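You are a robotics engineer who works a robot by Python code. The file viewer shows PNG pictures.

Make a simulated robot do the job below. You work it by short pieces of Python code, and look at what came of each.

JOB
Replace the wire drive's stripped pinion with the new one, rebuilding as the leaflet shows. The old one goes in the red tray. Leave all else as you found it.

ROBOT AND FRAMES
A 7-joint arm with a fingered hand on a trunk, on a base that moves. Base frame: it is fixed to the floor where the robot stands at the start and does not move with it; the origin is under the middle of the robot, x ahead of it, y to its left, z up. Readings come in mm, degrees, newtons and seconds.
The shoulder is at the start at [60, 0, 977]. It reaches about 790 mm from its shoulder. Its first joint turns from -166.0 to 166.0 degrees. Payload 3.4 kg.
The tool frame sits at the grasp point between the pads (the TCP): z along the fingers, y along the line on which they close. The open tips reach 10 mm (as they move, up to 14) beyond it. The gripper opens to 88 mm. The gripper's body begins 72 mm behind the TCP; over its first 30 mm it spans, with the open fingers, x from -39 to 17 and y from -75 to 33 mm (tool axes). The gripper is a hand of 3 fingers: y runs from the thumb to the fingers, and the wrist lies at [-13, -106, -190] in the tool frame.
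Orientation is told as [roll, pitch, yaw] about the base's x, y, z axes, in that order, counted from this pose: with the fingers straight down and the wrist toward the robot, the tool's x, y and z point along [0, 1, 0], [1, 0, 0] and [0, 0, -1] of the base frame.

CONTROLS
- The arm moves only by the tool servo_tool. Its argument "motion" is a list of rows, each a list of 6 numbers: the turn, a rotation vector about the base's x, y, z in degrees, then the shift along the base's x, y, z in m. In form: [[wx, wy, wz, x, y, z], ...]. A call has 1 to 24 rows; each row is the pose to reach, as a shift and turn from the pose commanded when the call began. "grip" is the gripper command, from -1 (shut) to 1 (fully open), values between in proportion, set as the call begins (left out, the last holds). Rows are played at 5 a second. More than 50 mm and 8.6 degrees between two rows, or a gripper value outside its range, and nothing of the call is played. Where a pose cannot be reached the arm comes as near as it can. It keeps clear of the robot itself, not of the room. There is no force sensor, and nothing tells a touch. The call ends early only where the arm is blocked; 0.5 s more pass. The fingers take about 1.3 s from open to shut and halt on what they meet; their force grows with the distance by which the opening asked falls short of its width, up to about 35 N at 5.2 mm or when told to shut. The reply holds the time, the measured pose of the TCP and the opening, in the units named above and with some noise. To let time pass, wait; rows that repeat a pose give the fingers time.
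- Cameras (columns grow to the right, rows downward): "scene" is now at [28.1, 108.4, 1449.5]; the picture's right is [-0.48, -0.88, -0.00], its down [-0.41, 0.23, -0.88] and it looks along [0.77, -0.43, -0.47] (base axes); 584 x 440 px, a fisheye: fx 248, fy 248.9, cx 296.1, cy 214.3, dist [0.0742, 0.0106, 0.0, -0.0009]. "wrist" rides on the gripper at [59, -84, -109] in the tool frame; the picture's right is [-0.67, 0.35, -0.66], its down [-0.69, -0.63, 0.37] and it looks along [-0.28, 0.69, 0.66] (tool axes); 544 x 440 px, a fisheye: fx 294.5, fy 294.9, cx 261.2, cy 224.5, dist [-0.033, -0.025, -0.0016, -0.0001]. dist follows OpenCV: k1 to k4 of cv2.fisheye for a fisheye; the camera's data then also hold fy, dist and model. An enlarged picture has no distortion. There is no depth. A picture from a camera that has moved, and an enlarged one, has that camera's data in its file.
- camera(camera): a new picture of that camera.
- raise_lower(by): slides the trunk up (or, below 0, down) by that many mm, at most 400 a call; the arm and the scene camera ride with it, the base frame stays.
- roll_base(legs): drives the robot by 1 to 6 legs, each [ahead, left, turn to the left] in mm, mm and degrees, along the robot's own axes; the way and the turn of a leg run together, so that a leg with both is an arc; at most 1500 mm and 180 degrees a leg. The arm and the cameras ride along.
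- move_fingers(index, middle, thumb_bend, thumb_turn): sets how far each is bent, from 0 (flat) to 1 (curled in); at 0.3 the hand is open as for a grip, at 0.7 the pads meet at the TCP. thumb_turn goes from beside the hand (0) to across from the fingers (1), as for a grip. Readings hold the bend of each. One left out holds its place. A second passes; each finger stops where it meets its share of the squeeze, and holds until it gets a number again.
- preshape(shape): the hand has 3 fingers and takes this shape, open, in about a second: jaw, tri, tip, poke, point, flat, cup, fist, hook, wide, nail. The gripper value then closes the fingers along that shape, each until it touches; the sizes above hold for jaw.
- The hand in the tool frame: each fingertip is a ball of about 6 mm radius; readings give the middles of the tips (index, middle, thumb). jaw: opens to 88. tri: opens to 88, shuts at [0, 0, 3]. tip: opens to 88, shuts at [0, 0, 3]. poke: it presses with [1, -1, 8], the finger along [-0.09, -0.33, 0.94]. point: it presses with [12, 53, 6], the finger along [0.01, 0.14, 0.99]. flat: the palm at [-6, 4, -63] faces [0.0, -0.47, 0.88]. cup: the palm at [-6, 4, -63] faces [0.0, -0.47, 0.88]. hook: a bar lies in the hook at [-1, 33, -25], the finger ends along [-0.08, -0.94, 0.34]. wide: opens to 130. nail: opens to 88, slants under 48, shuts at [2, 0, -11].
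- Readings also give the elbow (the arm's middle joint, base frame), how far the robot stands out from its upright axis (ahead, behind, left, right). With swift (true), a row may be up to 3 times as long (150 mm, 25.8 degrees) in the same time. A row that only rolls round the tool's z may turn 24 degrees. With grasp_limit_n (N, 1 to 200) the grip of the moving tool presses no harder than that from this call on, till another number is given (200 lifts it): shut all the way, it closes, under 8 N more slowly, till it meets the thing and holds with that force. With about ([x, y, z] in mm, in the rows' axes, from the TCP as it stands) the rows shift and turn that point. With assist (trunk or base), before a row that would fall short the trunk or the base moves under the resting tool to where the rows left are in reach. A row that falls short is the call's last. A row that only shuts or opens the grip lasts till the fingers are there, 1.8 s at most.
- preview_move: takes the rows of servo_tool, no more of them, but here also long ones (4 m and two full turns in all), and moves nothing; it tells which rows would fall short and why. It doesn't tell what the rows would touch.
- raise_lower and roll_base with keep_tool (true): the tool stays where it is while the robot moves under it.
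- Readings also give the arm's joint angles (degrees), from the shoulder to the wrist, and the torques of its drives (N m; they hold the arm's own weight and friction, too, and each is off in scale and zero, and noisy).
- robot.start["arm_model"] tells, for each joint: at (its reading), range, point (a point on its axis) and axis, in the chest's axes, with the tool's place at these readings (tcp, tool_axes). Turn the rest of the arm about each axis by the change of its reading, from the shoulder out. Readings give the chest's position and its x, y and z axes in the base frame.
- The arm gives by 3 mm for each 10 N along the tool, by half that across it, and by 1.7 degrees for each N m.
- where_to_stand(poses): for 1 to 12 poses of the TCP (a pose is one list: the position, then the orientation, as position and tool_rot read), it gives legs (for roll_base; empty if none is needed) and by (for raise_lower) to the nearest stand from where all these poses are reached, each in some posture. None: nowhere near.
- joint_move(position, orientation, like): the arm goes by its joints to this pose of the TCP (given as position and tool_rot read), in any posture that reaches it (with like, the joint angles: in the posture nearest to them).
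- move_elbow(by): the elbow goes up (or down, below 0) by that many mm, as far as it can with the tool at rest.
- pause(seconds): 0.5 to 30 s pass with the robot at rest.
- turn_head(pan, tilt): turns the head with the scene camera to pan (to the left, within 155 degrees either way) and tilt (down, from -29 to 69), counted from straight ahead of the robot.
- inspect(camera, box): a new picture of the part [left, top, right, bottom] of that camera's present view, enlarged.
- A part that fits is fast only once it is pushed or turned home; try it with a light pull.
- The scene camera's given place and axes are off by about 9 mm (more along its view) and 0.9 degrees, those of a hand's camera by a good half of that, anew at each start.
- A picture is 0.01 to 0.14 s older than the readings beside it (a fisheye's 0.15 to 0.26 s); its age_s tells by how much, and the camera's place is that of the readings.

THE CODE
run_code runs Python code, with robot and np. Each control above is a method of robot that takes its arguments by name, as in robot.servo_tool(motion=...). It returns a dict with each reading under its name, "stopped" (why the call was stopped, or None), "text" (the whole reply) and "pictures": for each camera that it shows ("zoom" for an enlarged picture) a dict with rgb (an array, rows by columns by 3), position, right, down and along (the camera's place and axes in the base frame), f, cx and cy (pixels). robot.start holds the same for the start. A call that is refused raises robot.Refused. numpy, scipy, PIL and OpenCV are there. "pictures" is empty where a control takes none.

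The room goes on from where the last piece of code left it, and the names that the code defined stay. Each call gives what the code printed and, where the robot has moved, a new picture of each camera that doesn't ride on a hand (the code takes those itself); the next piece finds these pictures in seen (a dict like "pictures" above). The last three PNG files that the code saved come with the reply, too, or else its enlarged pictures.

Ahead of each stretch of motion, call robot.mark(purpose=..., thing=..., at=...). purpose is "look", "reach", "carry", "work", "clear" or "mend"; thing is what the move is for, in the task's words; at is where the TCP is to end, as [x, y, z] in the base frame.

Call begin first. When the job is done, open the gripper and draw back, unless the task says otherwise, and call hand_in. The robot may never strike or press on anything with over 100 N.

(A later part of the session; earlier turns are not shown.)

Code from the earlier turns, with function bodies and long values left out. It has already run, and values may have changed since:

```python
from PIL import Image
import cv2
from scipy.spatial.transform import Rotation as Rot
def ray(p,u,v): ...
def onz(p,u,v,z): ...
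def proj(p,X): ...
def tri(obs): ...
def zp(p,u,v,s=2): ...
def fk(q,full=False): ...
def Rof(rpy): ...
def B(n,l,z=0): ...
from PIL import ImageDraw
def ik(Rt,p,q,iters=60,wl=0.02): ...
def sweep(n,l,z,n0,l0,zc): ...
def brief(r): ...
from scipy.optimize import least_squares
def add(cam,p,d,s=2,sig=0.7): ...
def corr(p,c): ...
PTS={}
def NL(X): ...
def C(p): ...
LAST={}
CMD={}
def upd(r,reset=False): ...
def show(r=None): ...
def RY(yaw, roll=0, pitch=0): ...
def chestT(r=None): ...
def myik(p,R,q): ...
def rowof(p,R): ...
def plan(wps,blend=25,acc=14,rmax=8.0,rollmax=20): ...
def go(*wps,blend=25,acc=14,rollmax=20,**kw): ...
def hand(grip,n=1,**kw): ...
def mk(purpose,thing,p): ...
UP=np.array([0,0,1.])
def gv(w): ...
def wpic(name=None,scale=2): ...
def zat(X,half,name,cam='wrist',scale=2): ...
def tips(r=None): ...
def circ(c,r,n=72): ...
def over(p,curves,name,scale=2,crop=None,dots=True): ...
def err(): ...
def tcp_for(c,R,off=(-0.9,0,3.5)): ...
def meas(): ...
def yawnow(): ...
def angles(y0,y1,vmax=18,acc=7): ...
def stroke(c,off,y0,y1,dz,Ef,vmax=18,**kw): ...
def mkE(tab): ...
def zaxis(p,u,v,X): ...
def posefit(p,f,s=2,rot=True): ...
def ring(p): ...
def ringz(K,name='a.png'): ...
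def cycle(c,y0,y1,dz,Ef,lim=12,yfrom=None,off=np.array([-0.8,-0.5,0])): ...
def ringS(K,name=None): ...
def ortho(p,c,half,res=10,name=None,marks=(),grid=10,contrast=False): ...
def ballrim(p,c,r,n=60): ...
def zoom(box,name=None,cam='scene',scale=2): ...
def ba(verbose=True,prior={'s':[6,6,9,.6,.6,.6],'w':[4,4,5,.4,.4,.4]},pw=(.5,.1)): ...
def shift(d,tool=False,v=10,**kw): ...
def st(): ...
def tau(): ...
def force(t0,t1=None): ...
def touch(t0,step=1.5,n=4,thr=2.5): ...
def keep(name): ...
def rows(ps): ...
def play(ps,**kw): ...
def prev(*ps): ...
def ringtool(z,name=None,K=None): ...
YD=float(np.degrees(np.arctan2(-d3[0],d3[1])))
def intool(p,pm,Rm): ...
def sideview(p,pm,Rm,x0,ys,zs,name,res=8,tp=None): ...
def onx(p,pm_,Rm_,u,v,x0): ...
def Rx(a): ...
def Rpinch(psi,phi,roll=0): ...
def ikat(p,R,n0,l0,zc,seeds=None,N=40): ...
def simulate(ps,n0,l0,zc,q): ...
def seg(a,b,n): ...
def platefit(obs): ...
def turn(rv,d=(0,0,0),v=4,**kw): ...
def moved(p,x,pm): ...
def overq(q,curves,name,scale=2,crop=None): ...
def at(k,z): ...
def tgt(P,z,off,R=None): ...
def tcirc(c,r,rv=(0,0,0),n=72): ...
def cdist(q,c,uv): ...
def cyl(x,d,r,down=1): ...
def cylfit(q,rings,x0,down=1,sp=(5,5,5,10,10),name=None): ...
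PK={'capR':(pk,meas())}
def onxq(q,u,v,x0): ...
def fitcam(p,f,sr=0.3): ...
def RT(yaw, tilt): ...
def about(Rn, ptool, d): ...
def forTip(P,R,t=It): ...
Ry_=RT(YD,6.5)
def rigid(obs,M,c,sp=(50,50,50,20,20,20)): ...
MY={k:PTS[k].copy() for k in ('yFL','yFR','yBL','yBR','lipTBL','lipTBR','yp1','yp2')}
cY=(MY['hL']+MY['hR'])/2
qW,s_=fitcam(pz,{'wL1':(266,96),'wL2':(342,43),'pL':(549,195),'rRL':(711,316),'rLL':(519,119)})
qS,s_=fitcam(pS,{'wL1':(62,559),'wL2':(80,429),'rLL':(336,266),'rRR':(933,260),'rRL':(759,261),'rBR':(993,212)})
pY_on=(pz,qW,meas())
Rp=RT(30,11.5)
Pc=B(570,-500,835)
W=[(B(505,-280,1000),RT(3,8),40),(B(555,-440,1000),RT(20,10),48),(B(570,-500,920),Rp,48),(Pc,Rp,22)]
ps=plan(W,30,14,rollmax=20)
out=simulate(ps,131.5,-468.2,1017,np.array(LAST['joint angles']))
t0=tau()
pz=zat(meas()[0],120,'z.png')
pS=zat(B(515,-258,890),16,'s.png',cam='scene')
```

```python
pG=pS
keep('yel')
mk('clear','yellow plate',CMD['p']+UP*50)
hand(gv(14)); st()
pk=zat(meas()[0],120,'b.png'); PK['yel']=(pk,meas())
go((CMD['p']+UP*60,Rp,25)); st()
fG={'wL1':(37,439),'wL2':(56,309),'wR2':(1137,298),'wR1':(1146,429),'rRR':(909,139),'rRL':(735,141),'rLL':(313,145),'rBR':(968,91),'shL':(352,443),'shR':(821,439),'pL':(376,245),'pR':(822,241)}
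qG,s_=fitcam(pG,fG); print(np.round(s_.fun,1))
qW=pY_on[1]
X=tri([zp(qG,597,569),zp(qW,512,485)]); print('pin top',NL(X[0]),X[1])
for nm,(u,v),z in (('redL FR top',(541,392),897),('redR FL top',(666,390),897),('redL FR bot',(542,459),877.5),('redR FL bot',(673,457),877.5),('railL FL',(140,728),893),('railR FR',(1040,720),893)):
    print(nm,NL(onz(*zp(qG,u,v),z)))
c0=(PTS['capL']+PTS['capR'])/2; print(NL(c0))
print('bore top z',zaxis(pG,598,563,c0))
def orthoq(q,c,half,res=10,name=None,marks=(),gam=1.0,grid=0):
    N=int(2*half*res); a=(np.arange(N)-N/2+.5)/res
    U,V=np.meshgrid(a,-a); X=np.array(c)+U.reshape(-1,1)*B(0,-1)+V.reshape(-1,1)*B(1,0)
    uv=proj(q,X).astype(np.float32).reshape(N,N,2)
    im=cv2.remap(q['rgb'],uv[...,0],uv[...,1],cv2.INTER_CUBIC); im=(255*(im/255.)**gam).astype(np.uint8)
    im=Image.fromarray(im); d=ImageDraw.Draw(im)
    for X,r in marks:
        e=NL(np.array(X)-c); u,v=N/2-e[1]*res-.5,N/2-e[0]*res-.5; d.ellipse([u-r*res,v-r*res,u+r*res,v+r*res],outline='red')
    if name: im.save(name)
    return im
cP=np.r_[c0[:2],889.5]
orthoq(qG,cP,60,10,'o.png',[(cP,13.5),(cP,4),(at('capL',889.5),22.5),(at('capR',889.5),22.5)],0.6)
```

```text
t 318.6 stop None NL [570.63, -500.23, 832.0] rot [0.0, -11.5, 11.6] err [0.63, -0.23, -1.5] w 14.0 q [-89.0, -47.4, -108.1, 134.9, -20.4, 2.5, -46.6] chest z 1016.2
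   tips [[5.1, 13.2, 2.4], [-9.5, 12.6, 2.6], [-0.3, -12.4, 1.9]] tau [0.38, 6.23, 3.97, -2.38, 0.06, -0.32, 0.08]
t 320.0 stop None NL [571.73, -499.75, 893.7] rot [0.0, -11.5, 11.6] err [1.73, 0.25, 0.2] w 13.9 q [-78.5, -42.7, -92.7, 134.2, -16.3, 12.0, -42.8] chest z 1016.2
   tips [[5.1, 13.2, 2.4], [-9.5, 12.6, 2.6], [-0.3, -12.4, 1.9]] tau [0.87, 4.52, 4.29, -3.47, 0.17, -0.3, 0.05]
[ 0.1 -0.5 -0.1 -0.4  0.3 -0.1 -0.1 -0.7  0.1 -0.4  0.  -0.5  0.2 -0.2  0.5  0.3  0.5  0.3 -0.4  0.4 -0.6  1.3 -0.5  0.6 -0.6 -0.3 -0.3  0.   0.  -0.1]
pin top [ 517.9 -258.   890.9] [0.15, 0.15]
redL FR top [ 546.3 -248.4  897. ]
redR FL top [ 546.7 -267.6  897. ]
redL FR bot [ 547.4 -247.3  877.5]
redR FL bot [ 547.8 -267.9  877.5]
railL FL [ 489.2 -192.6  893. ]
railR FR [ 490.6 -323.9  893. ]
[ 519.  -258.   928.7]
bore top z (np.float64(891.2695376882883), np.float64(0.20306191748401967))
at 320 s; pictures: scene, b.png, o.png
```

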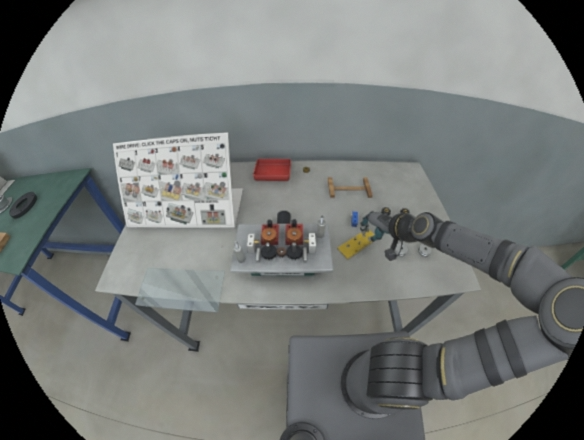

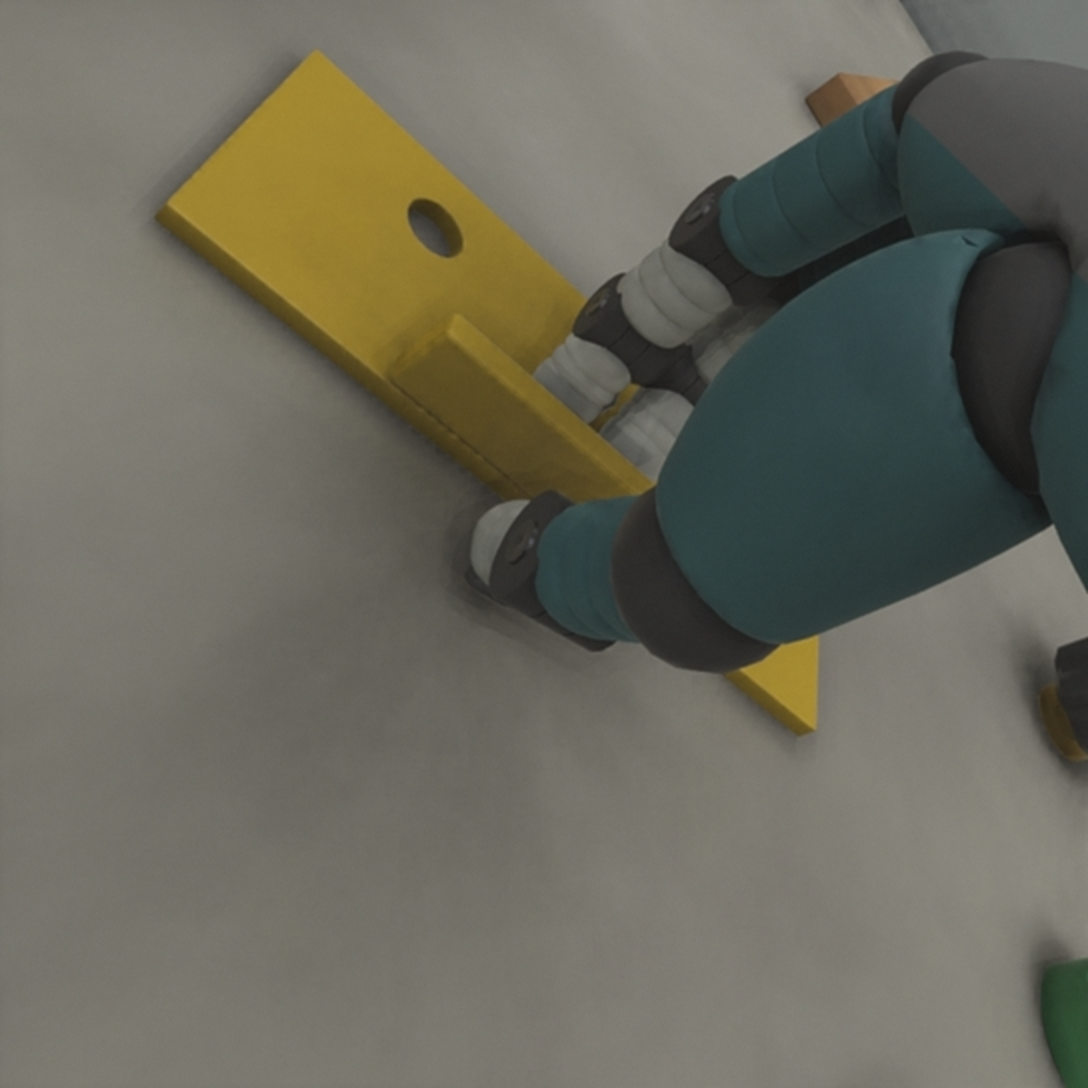

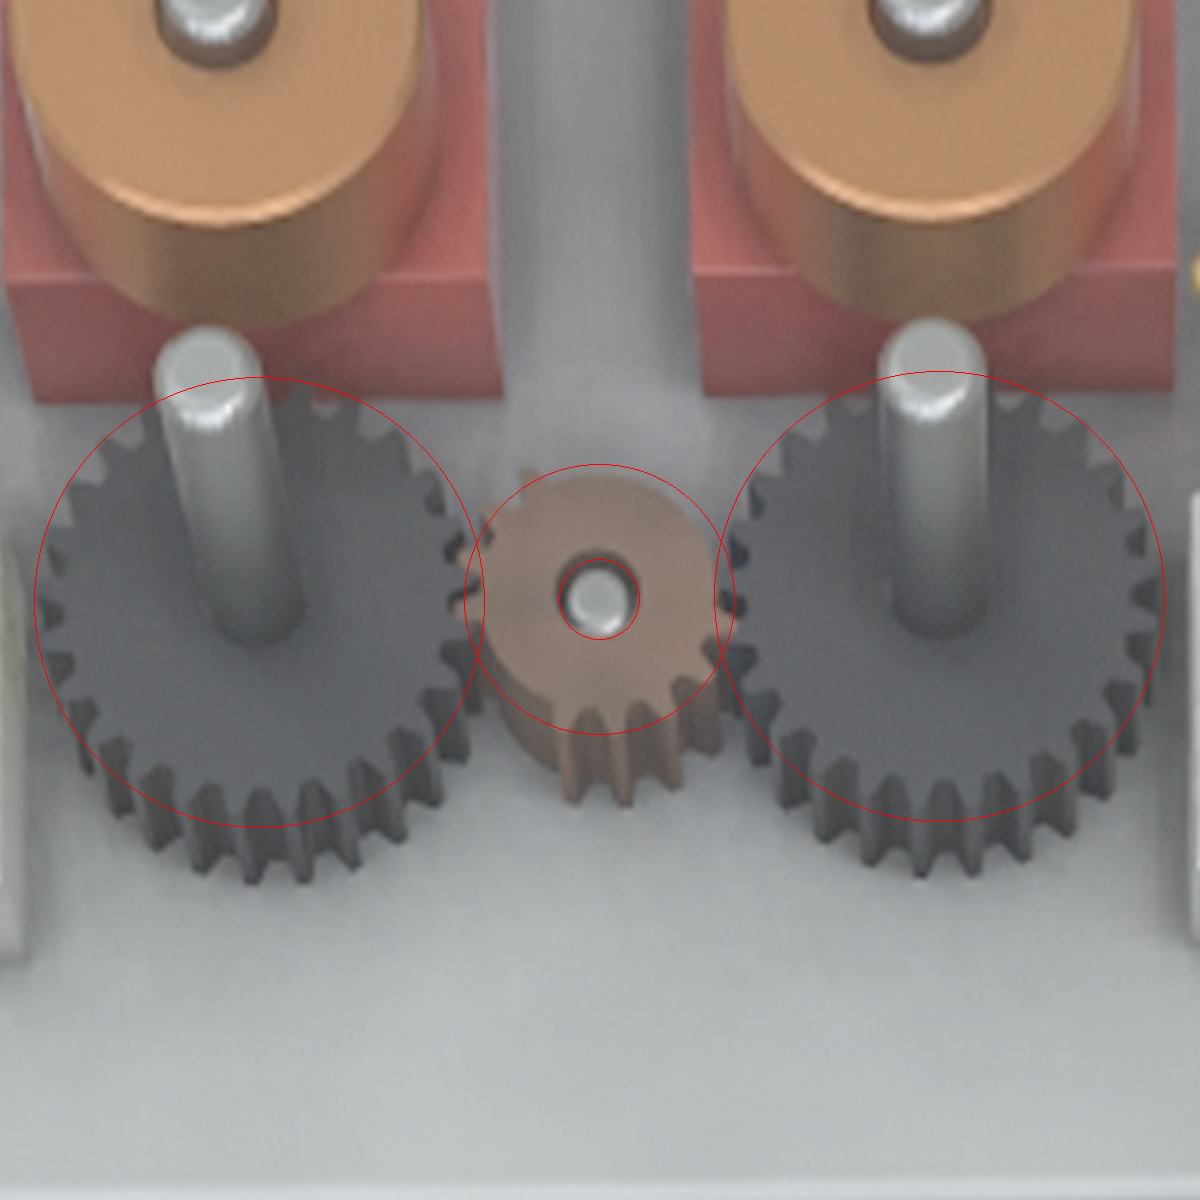

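```python
PTS['pp']=np.r_[c0[:2],890.3]
def rpy(R):
    R00=np.array([[0,1,0],[1,0,0],[0,0,-1]]).T
    return Rot.from_matrix(R@R00.T).as_euler('xyz',degrees=True)
print(rpy(CMD['R']),LAST['tool_rot'],LAST['stands out'])
for tl in (0,4):
    Rn=RT(8,tl); Pn=B(949.8,-334.6,829)
    r=robot.where_to_stand(poses=[list(map(float,np.r_[Pn,rpy(Rn)]))]); print(tl,r['text'].split('\n')[0])
for n0,l0 in ((220,-468),(226,-468),(220,-420),(215,-400)):
    for tl in (3,):
        yw=np.degrees(np.arctan2(-334.6-l0,949.8-n0-60))+7
        ps=[(B(949.8,-334.6,829),RT(yw,tl))]
        q,e=simulate(ps*3,n0,l0,1017,np.array([0,60,0,40,0,60,0.]))[-1]; print(n0,l0,tl,round(yw),np.round(q),round(e,2))
pN=zat(PTS['pin'],14,'n.png',cam='scene')
pF=zat(B(400,-380,800),70,'f.png',cam='scene')
```

```text
[ -0.  -11.5  11.7] [0.0, -11.5, 11.6] [483.0, 278.0, 274.0, 275.0]
0 legs: [[225.0, 75.0, 0.0]]
4 legs: [[225.0, 75.0, 0.0]]
220 -468 3 18 [ -6.  74.   8.  30.   1.  36. -13.] 0.0
226 -468 3 18 [ -6.  70.   8.  37.   1.  33. -13.] 0.0
220 -420 3 14 [ -2.  69.   7.  39.   2.  32. -13.] 0.0
215 -400 3 13 [ -1.  71.   7.  36.   2.  34. -13.] 0.0
at 320 s; pictures: scene, n.png, f.png
```

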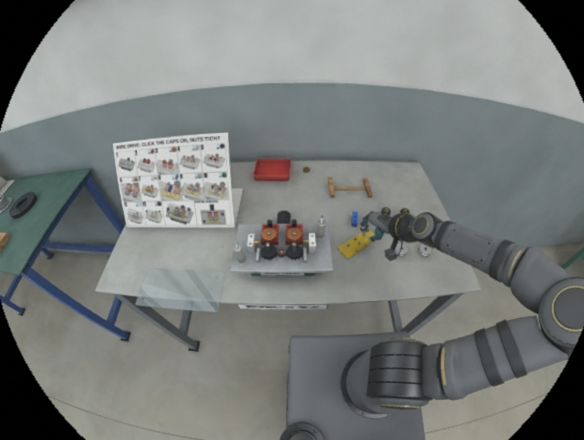

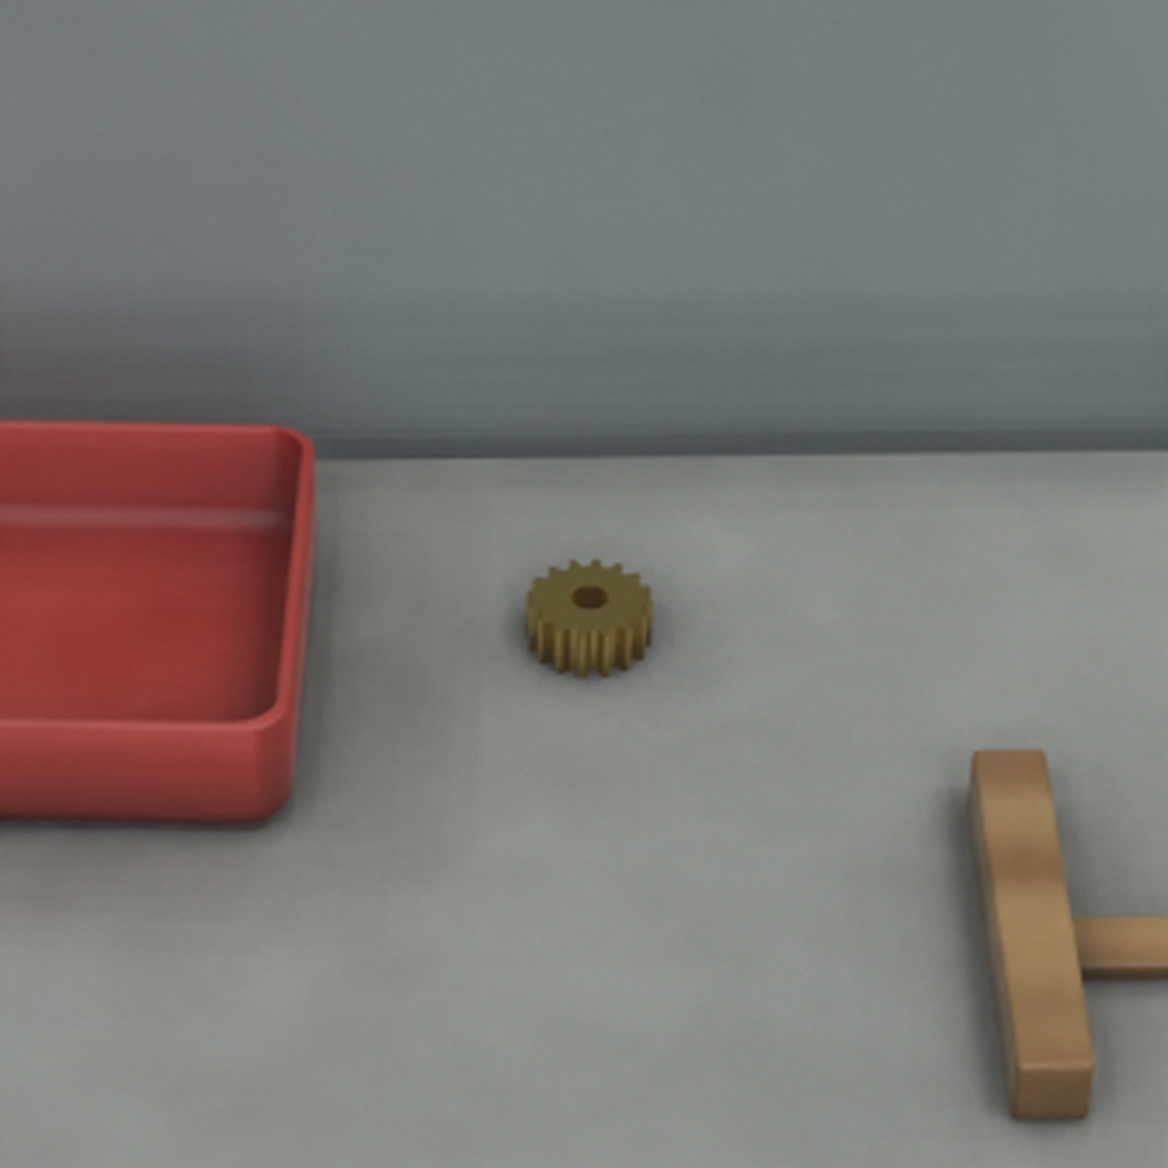

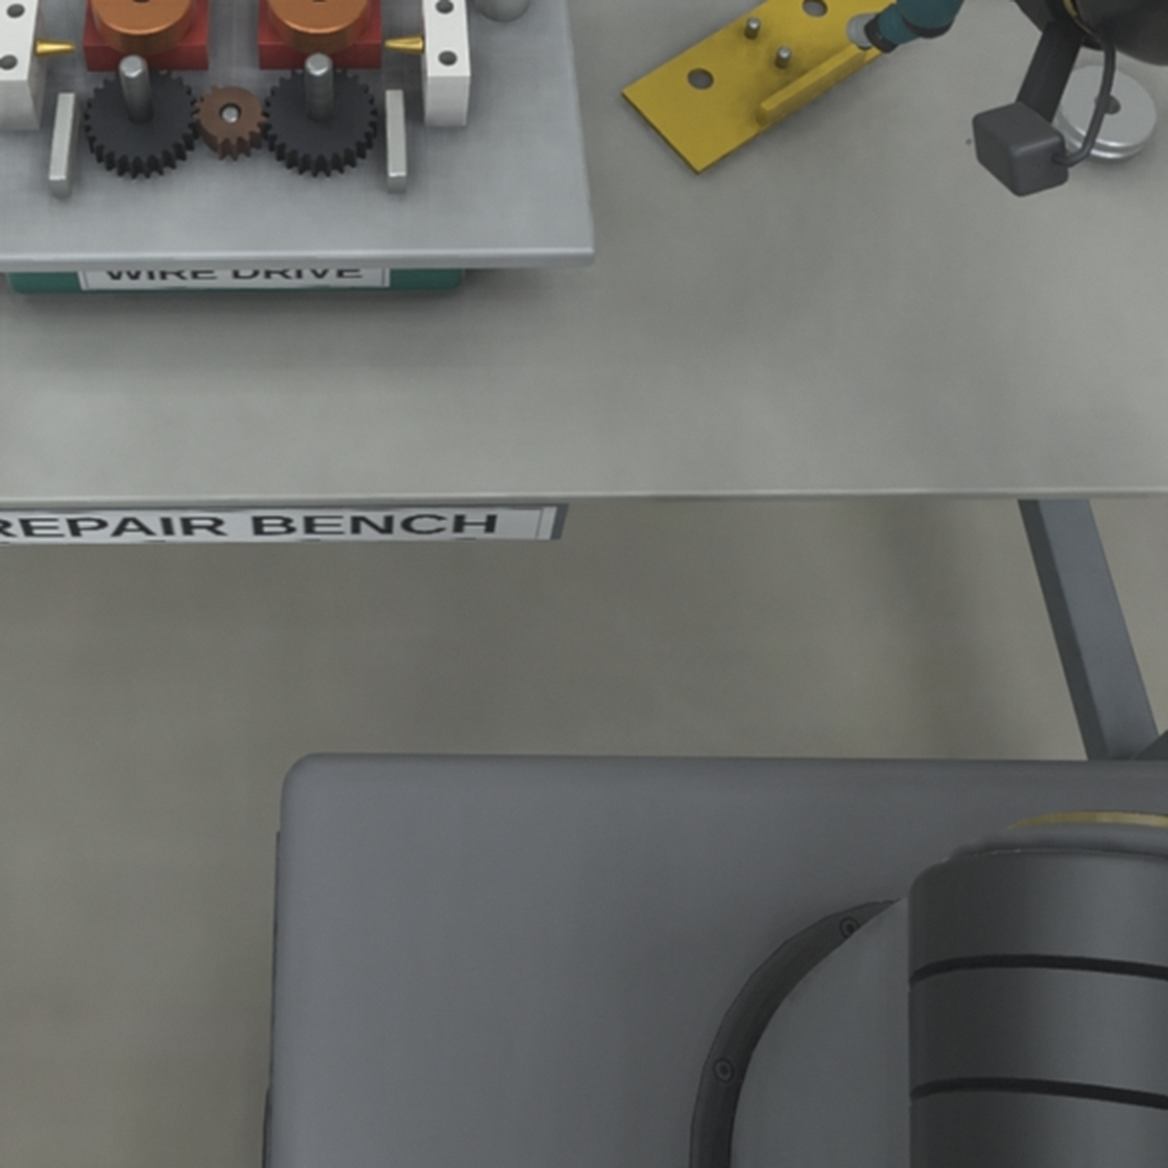

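```python
qF=C(pF); print([NL(onz(*zp(qF,1088,758),z)) for z in (100,200,300)])
Rq=RT(YD,1.5)
Hq=B(517.5,-258,912)-B(0.7,0,0.5)
mk('reach','stripped pinion',Hq)
r=robot.preshape(shape='tip'); upd(r)
go((B(545,-450,985),RT(22,8),45),(B(520,-290,985),RT(3,2),45),(Hq+UP*35,Rq,35),(Hq,Rq,18),blend=30,grip=gv(36))
st()
pz=zat(B(525,-258,895),100,'z.png')
pS=zat(B(520,-258,900),16,'s.png',cam='scene')
```

```text
[array([ 498.1, -824.8,  100. ]), array([ 472.5, -786.1,  200. ]), array([ 447. , -747.4,  300. ])]
t 324.6 stop None NL [518.93, -256.96, 911.5] rot [0.2, -1.3, -17.7] err [2.13, 1.04, 0.0] w 34.6 q [-11.7, 0.4, 30.9, 130.7, -55.4, 30.1, 86.4] chest z 1017.4
   tips [[-0.1, 24.6, 3.8], [-9.1, -2.6, -39.1], [0.0, -24.7, 3.6]] tau [0.77, -4.56, -0.19, -4.42, -0.11, -0.13, 0.03]
at 325 s; pictures: scene, z.png, s.png
```

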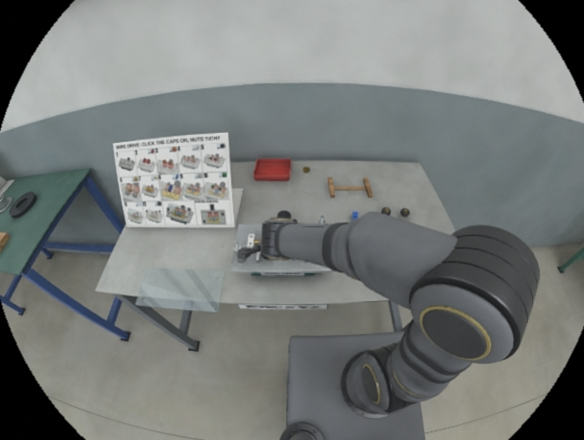

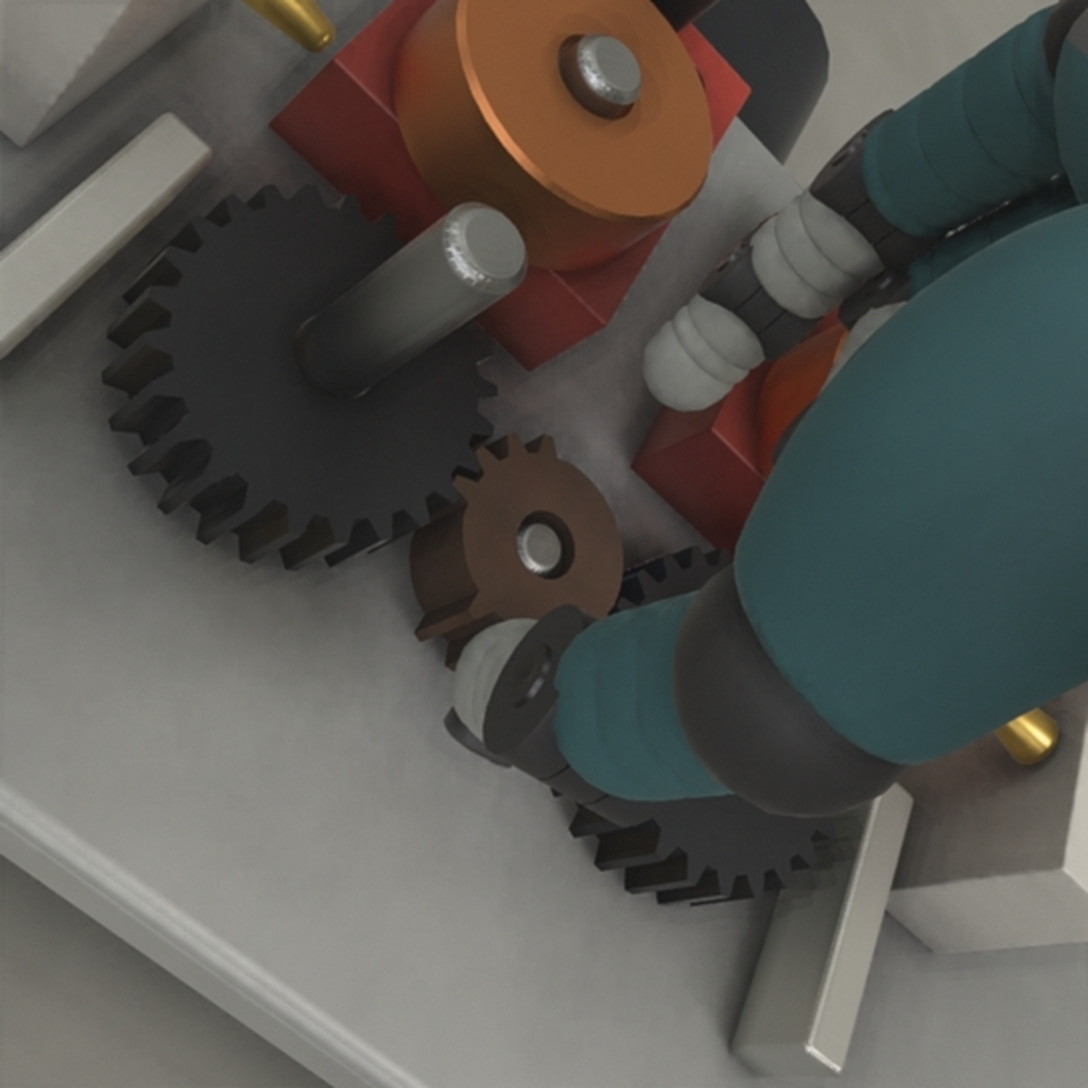

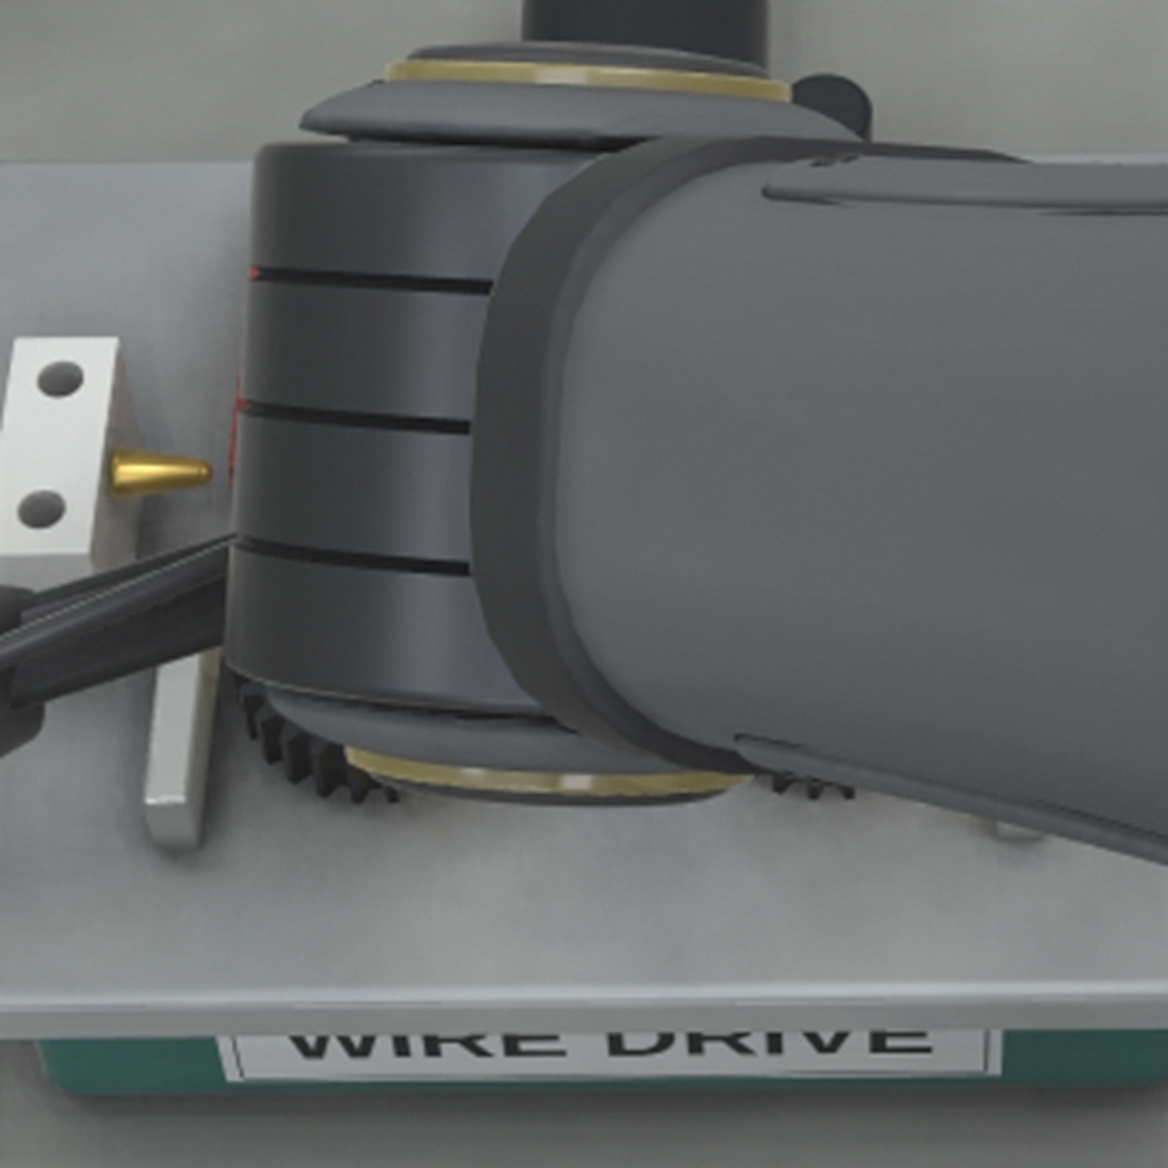

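```python
def mba(views,new=(),sp=0.25):
    """views: list of (picture,{name:(u,v)},centre); refines poses and new points"""
    names=sorted({k for _,f,_ in views for k in f}); new=[n for n in names if n not in PTS or n in new]
    X0={n:(PTS[n] if n not in new else tri([zp(C(p),*f[n]) for p,f,_ in views if n in f])[0]) for n in names}
    nv=len(views)
    def res(x):
        X={n:X0[n]+x[6*nv+3*i:6*nv+3*i+3] for i,n in enumerate(names)}; out=[]
        for i,(p,f,c) in enumerate(views):
            q=moved(p,x[6*i:6*i+6],c); out+=[(proj(q,np.array([X[k] for k in f]))*2+.5-np.array(list(f.values()))).ravel()/1.5]
        for i in range(nv): out+=[x[6*i:6*i+3]/2,x[6*i+3:6*i+6]/0.2]
        for i,n in enumerate(names): out+=[x[6*nv+3*i:6*nv+3*i+3]/(50 if n in new else sp)]
        return np.concatenate(out)
    s=least_squares(res,np.zeros(6*nv+3*len(names))); k=0
    for i,(p,f,c) in enumerate(views):
        print('view',i,NL(s.x[6*i:6*i+3]),np.round(NL(s.x[6*i+3:6*i+6]),2).tolist(),'res',np.round(s.fun[k:k+2*len(f)]*1.5,1).tolist()); k+=2*len(f)
    for i,n in enumerate(names):
        if n in new: PTS[n]=X0[n]+s.x[6*nv+3*i:6*nv+3*i+3]; print(n,NL(PTS[n]))
    return [s.x[6*i:6*i+6] for i in range(nv)]
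fG2={**fG,'redLFR':(541,392),'redRFL':(666,390),'redLFL':(227,395),'redLFRb':(542,459),'redRFLb':(673,457),'redLFLb':(238,461),'railRFR':(1040,719),'railRBR':(1032,510),'railLBL':(163,519),'railLBR':(203,518),'pp':(597,569),'bore':(598,563),'wRFL':(1097,474)}
fw={'shL':(492,243),'pL':(614,68),'redLFR':(605,324),'redRFL':(712,429),'redLFL':(333,62),'redLFRb':(532,371),'redRFLb':(632,466),'redLFLb':(270,125),'railRFR':(840,1066),'railRBR':(913,799),'railLBL':(169,112),'railLBR':(212,151),'pp':(543,546),'bore':(545,545),'wRFL':(1065,866)}
pm,Rm=meas()
xs=mba([(pG,fG2,c0),(pz,fw,pm)],new=('pp',))
x=xs[1]; Rt=Rot.from_rotvec(np.radians(x[3:])).as_matrix()@Rm; pt=pm+x[:3]
print('tips true',[NL(pt+Rt@np.array(t)) for t in LAST['fingertips']],NL(pt))
pO=(pz,moved(pz,x,pm))
```

```text
view 0 [-0.   0.2 -0.3] [-0.12, -0.06, -0.06] res [0.1, -0.5, -0.0, -0.4, 0.2, -0.0, -0.2, -0.4, 0.2, -0.5, 0.1, -0.6, 0.3, -0.4, 0.6, 0.2, 0.0, 0.3, -0.5, 0.5, -0.4, 1.1, -0.5, 0.6, -0.4, -0.9, 0.6, 1.7, 0.7, 0.7, -0.2, -0.6, -0.0, -0.2, -0.0, 0.0, 0.0, -0.1, 0.0, 0.4, -0.2, -0.4, -0.1, -0.1, -0.0, -0.7, 0.1, 1.9, -0.2, -1.4]
view 1 [-0.8  1.   0.6] [0.11, -0.05, -0.05] res [0.3, 0.3, -0.2, -0.1, -0.3, 0.8, 0.7, -1.4, 0.0, -0.8, -0.3, 0.5, -0.1, 0.1, 0.0, -0.0, -0.1, 0.1, 0.2, -0.3, -0.1, 0.3, -0.0, 0.1, -0.4, 0.5, 0.9, -1.2, -0.7, 1.0]
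bore [ 519.2 -258.   890.3]
pp [ 518.7 -257.9  890.1]
railLBL [ 525.4 -192.   893.5]
railLBR [ 525.4 -198.1  893.7]
railRBR [ 527.6 -323.6  892.4]
railRFR [ 491.4 -324.   892. ]
redLFL [ 547.4 -199.7  894.5]
redLFLb [ 546.  -199.7  879. ]
redLFR [ 548.6 -248.   894. ]
redLFRb [ 546.  -247.5  879.7]
redRFL [ 546.2 -267.7  897.2]
redRFLb [ 546.7 -268.   879. ]
wRFL [ 520.6 -332.6  912.6]
tips true [array([ 542.8, -255.8,  908.9]), array([ 514.7, -265.3,  951.1]), array([ 493.5, -256.2,  907.9])] [ 518.1 -255.9  912.1]
at 325 s; pictures: none, as the robot has not moved
```

```python
t0=tau(); p0=CMD['p'].copy()
go((p0+B(-0.4,-2.0,-7),Rq,7),(p0+B(-0.4,-2.0,-21.6),Rq,5),blend=2); st(); F=force(t0); print(F)
p1=zat(B(520,-258,888),70,'a.png')
assert F[2]<4
hand(gv(17),grasp_limit_n=12); st(); print(force(t0))
keep('pin_on')
p2=zat(B(520,-258,888),70,'b.png')
```

```text
t 326.1 stop None NL [517.75, -257.87, 890.5] rot [0.2, -1.3, -17.7] err [1.35, 2.13, 0.6] w 34.6 q [-12.2, 3.7, 30.5, 132.2, -64.1, 29.0, 95.1] chest z 1017.4
   tips [[-0.1, 24.6, 3.8], [-9.1, -2.6, -39.1], [0.0, -24.7, 3.6]] tau [0.31, -3.82, 0.15, -4.29, -0.24, -0.03, 0.11]
[-0.2 -0.3  0.8]
t 327.5 stop None NL [517.85, -257.84, 890.2] rot [0.2, -1.3, -17.7] err [1.45, 2.16, 0.3] w 22.1 q [-12.2, 3.8, 30.5, 132.2, -64.3, 29.0, 95.2] chest z 1017.3
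   tips [[-0.6, 16.4, 3.5], [-7.2, -2.6, -44.5], [-0.4, -16.0, 2.2]] tau [0.26, -4.41, 0.38, -4.67, -0.21, -0.02, 0.09]
[ 1.  -0.  -1.4]
at 328 s; pictures: scene, a.png, b.png
```

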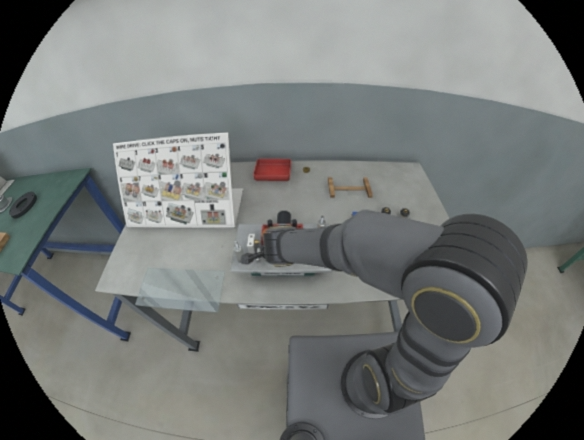

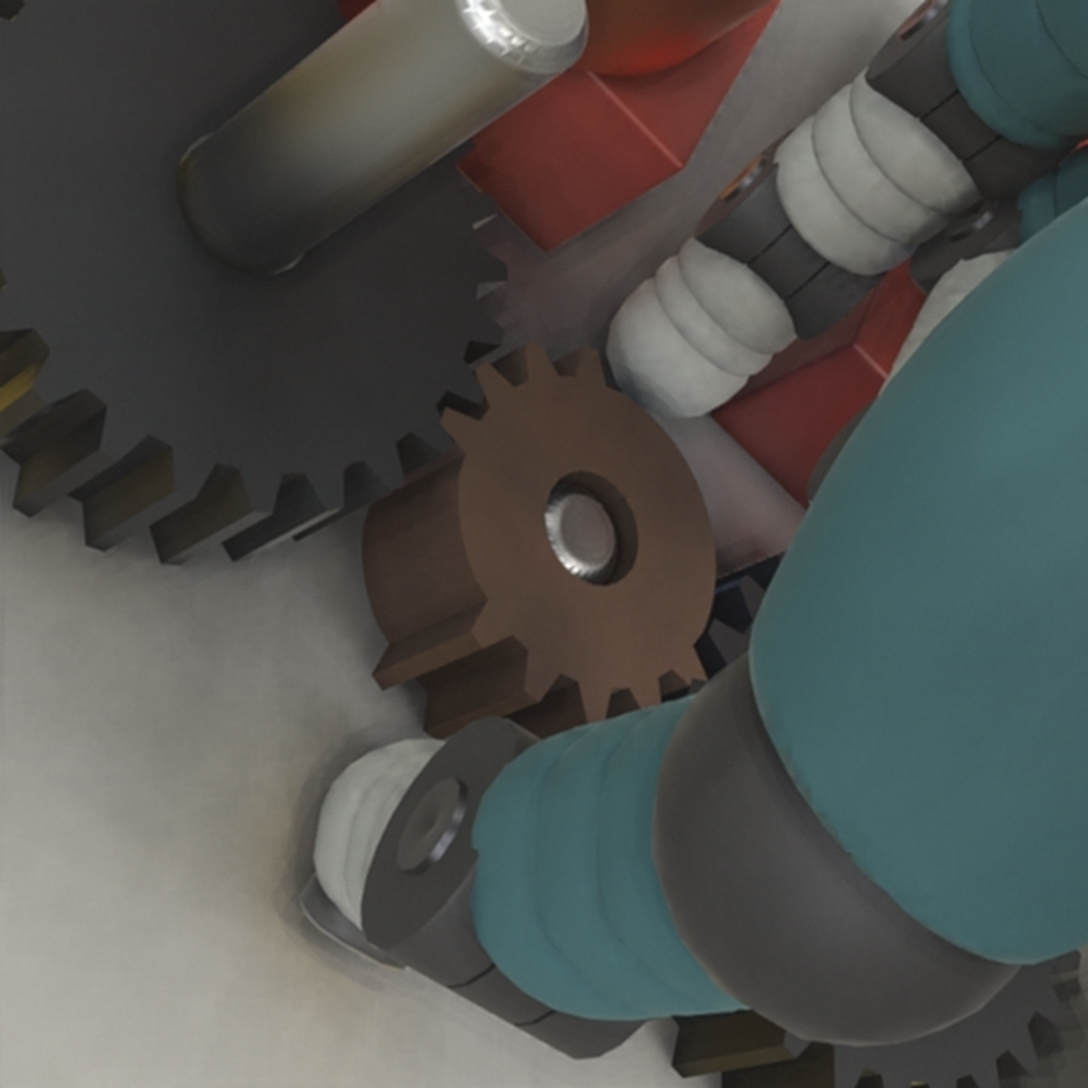

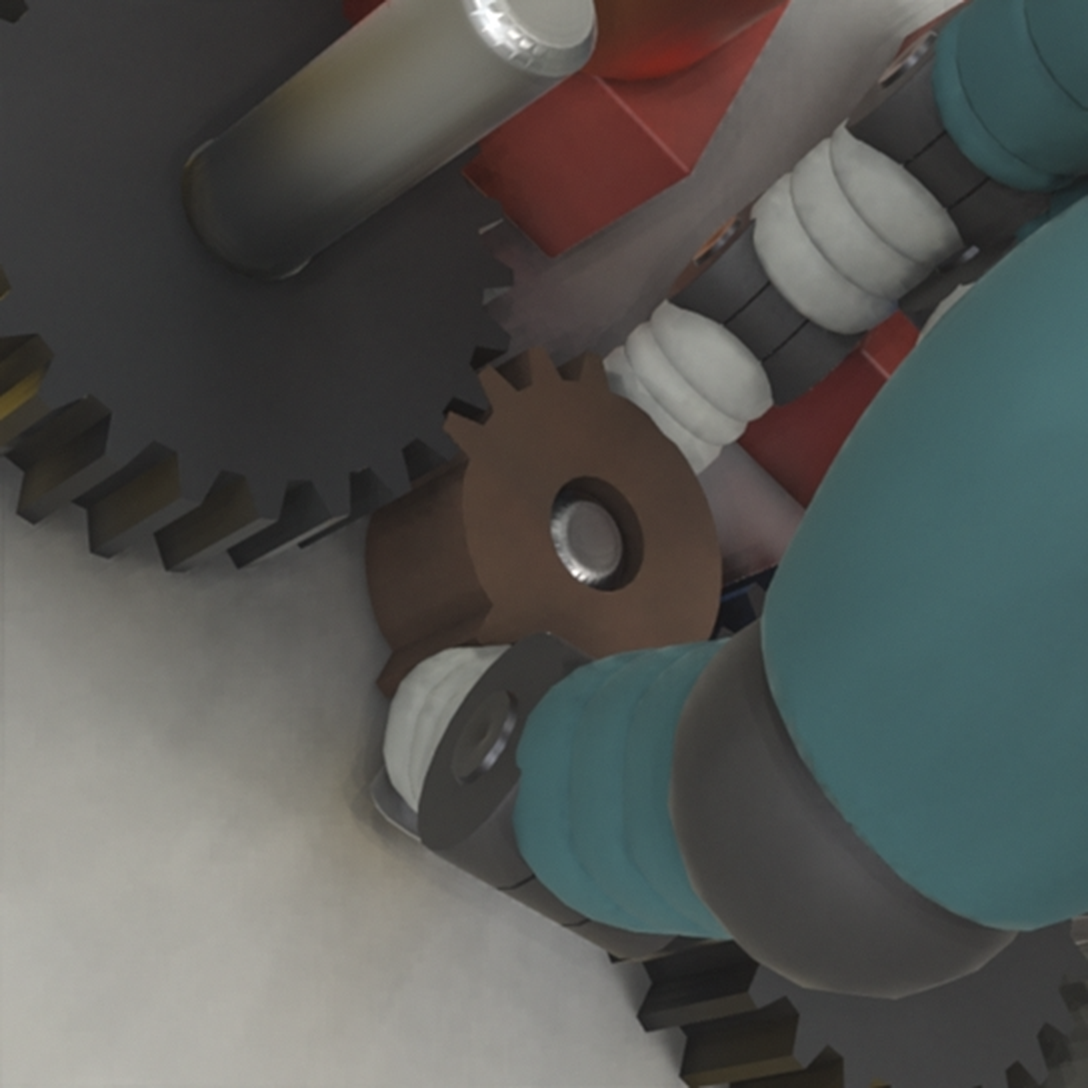

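```python
mk('carry','stripped pinion',B(930,-226,836))
p0=CMD['p'].copy()
go((p0+UP*14,Rq,6),(p0+UP*48,Rq,14),blend=2); st()
pz=zat(B(520,-258,905),100,'z.png'); pBare=(pz,meas())
p2=zat(meas()[0],60,'b.png')
```

```text
t 329.2 stop None NL [518.0, -260.21, 939.3] rot [0.2, -1.4, -17.7] err [1.6, -0.21, 1.4] w 22.1 q [-11.7, -4.0, 29.8, 129.2, -45.1, 31.8, 75.6] chest z 1017.4
   tips [[-0.6, 16.4, 3.5], [-7.7, -2.3, -48.8], [-0.4, -16.0, 2.2]] tau [0.16, -4.18, -0.31, -5.2, -0.15, -0.07, 0.05]
at 329 s; pictures: scene, z.png, b.png
```

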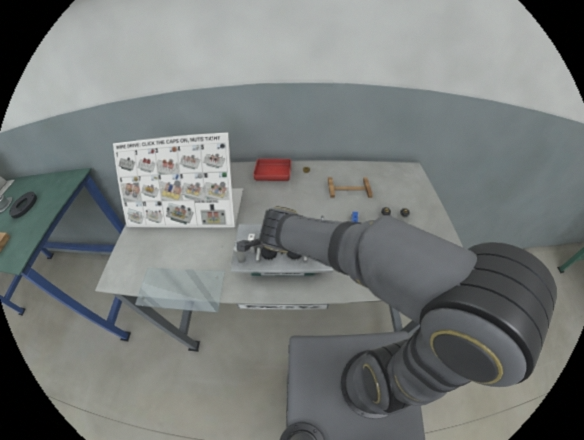

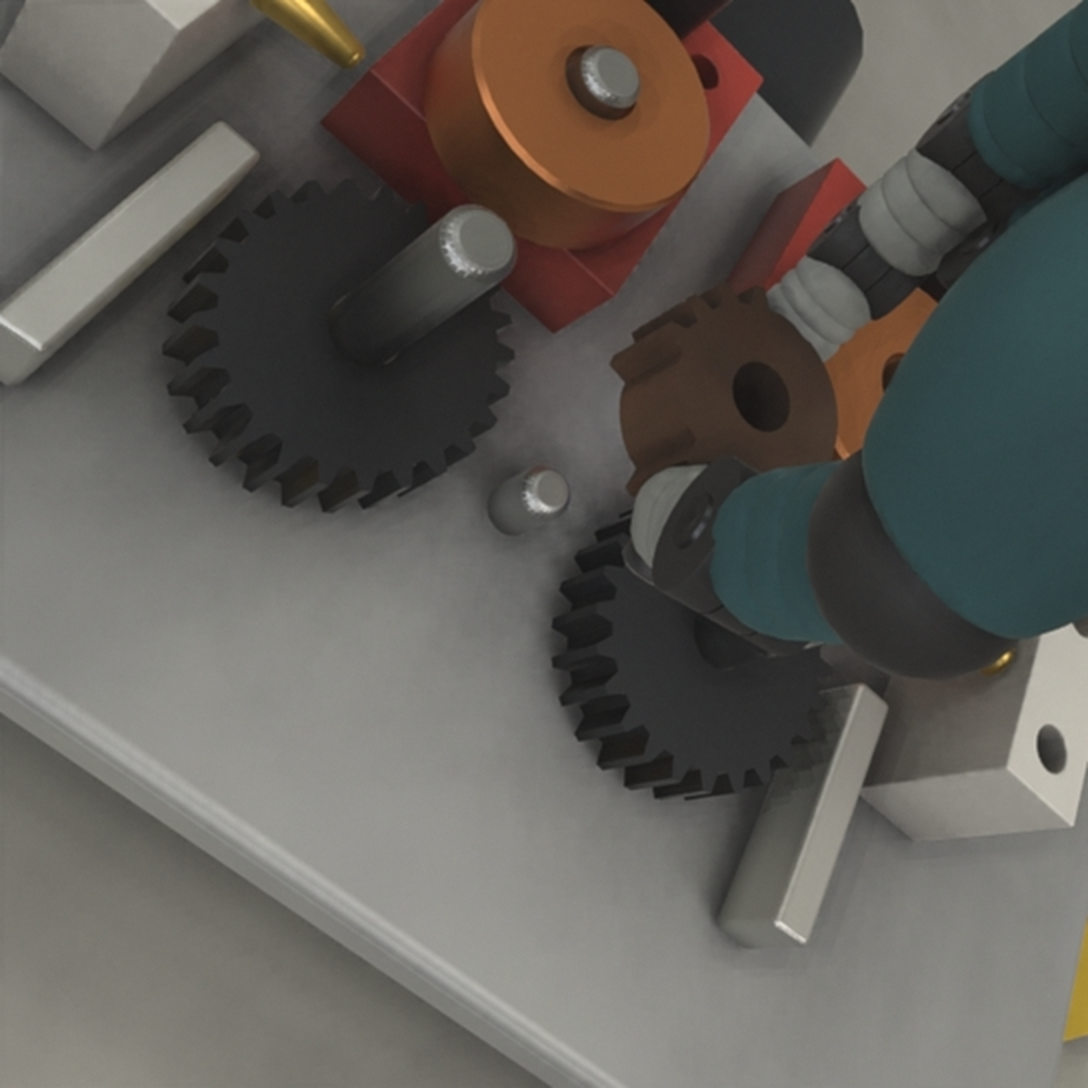

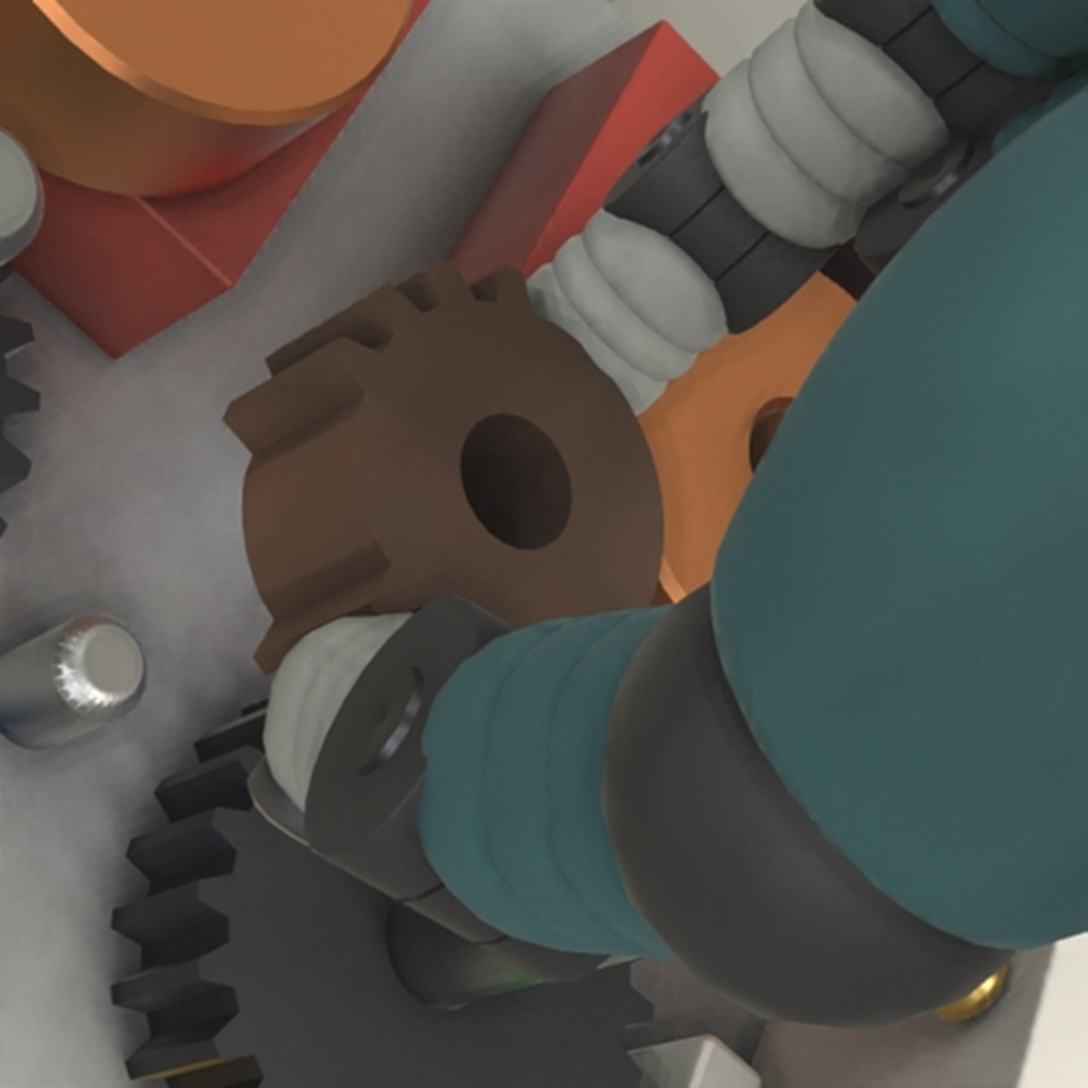

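```python
mk('carry','stripped pinion',B(930,-226,836))
go((B(560,-262,985),RT(3,2),40),(B(730,-285,985),RT(14,6),45),blend=30); st()
r=robot.roll_base(legs=[[88,48,0]]); upd(r,True); st()
print(NL(np.array(LAST['chest position'])),LAST['robot x, y, heading'],'elbow',NL(np.array(LAST['elbow'])))
pw=wpic('w.png')
pS=zat(B(935,-260,830),30,'s.png',cam='scene')
```

```text
t 332.3 stop None NL [730.86, -283.77, 986.1] rot [-0.2, -6.1, -4.7] err [0.86, 1.23, 1.1] w 21.8 q [-0.5, 26.4, 24.3, 85.7, -29.0, 29.0, 24.7] chest z 1017.4
   tips [[-0.6, 16.4, 3.5], [-7.7, -2.3, -48.8], [-1.7, -16.5, 1.6]] tau [0.16, -8.81, 1.03, -5.56, -0.13, -0.61, 0.12]
t 335.5 stop stopped in leg 1: the robot was blocked; the commanded pose is now the measured one NL [805.05, -245.65, 985.2] rot [-0.2, -6.1, -4.8] err [0.0, 0.0, 0.0] w 21.6 q [-0.6, 26.5, 24.3, 85.7, -29.0, 29.0, 24.7] chest z 1017.4
   tips [[-0.6, 16.4, 3.5], [-7.7, -2.3, -48.8], [-1.7, -16.5, 1.6]] tau [0.4, -9.12, 1.37, -5.51, -0.02, -0.51, 0.07]
[ 205.1 -429.1 1017.4] [60.7, -469.9, -18.8] elbow [ 409.7 -412.8 1236. ]
at 335 s; pictures: scene, w.png, s.png
```

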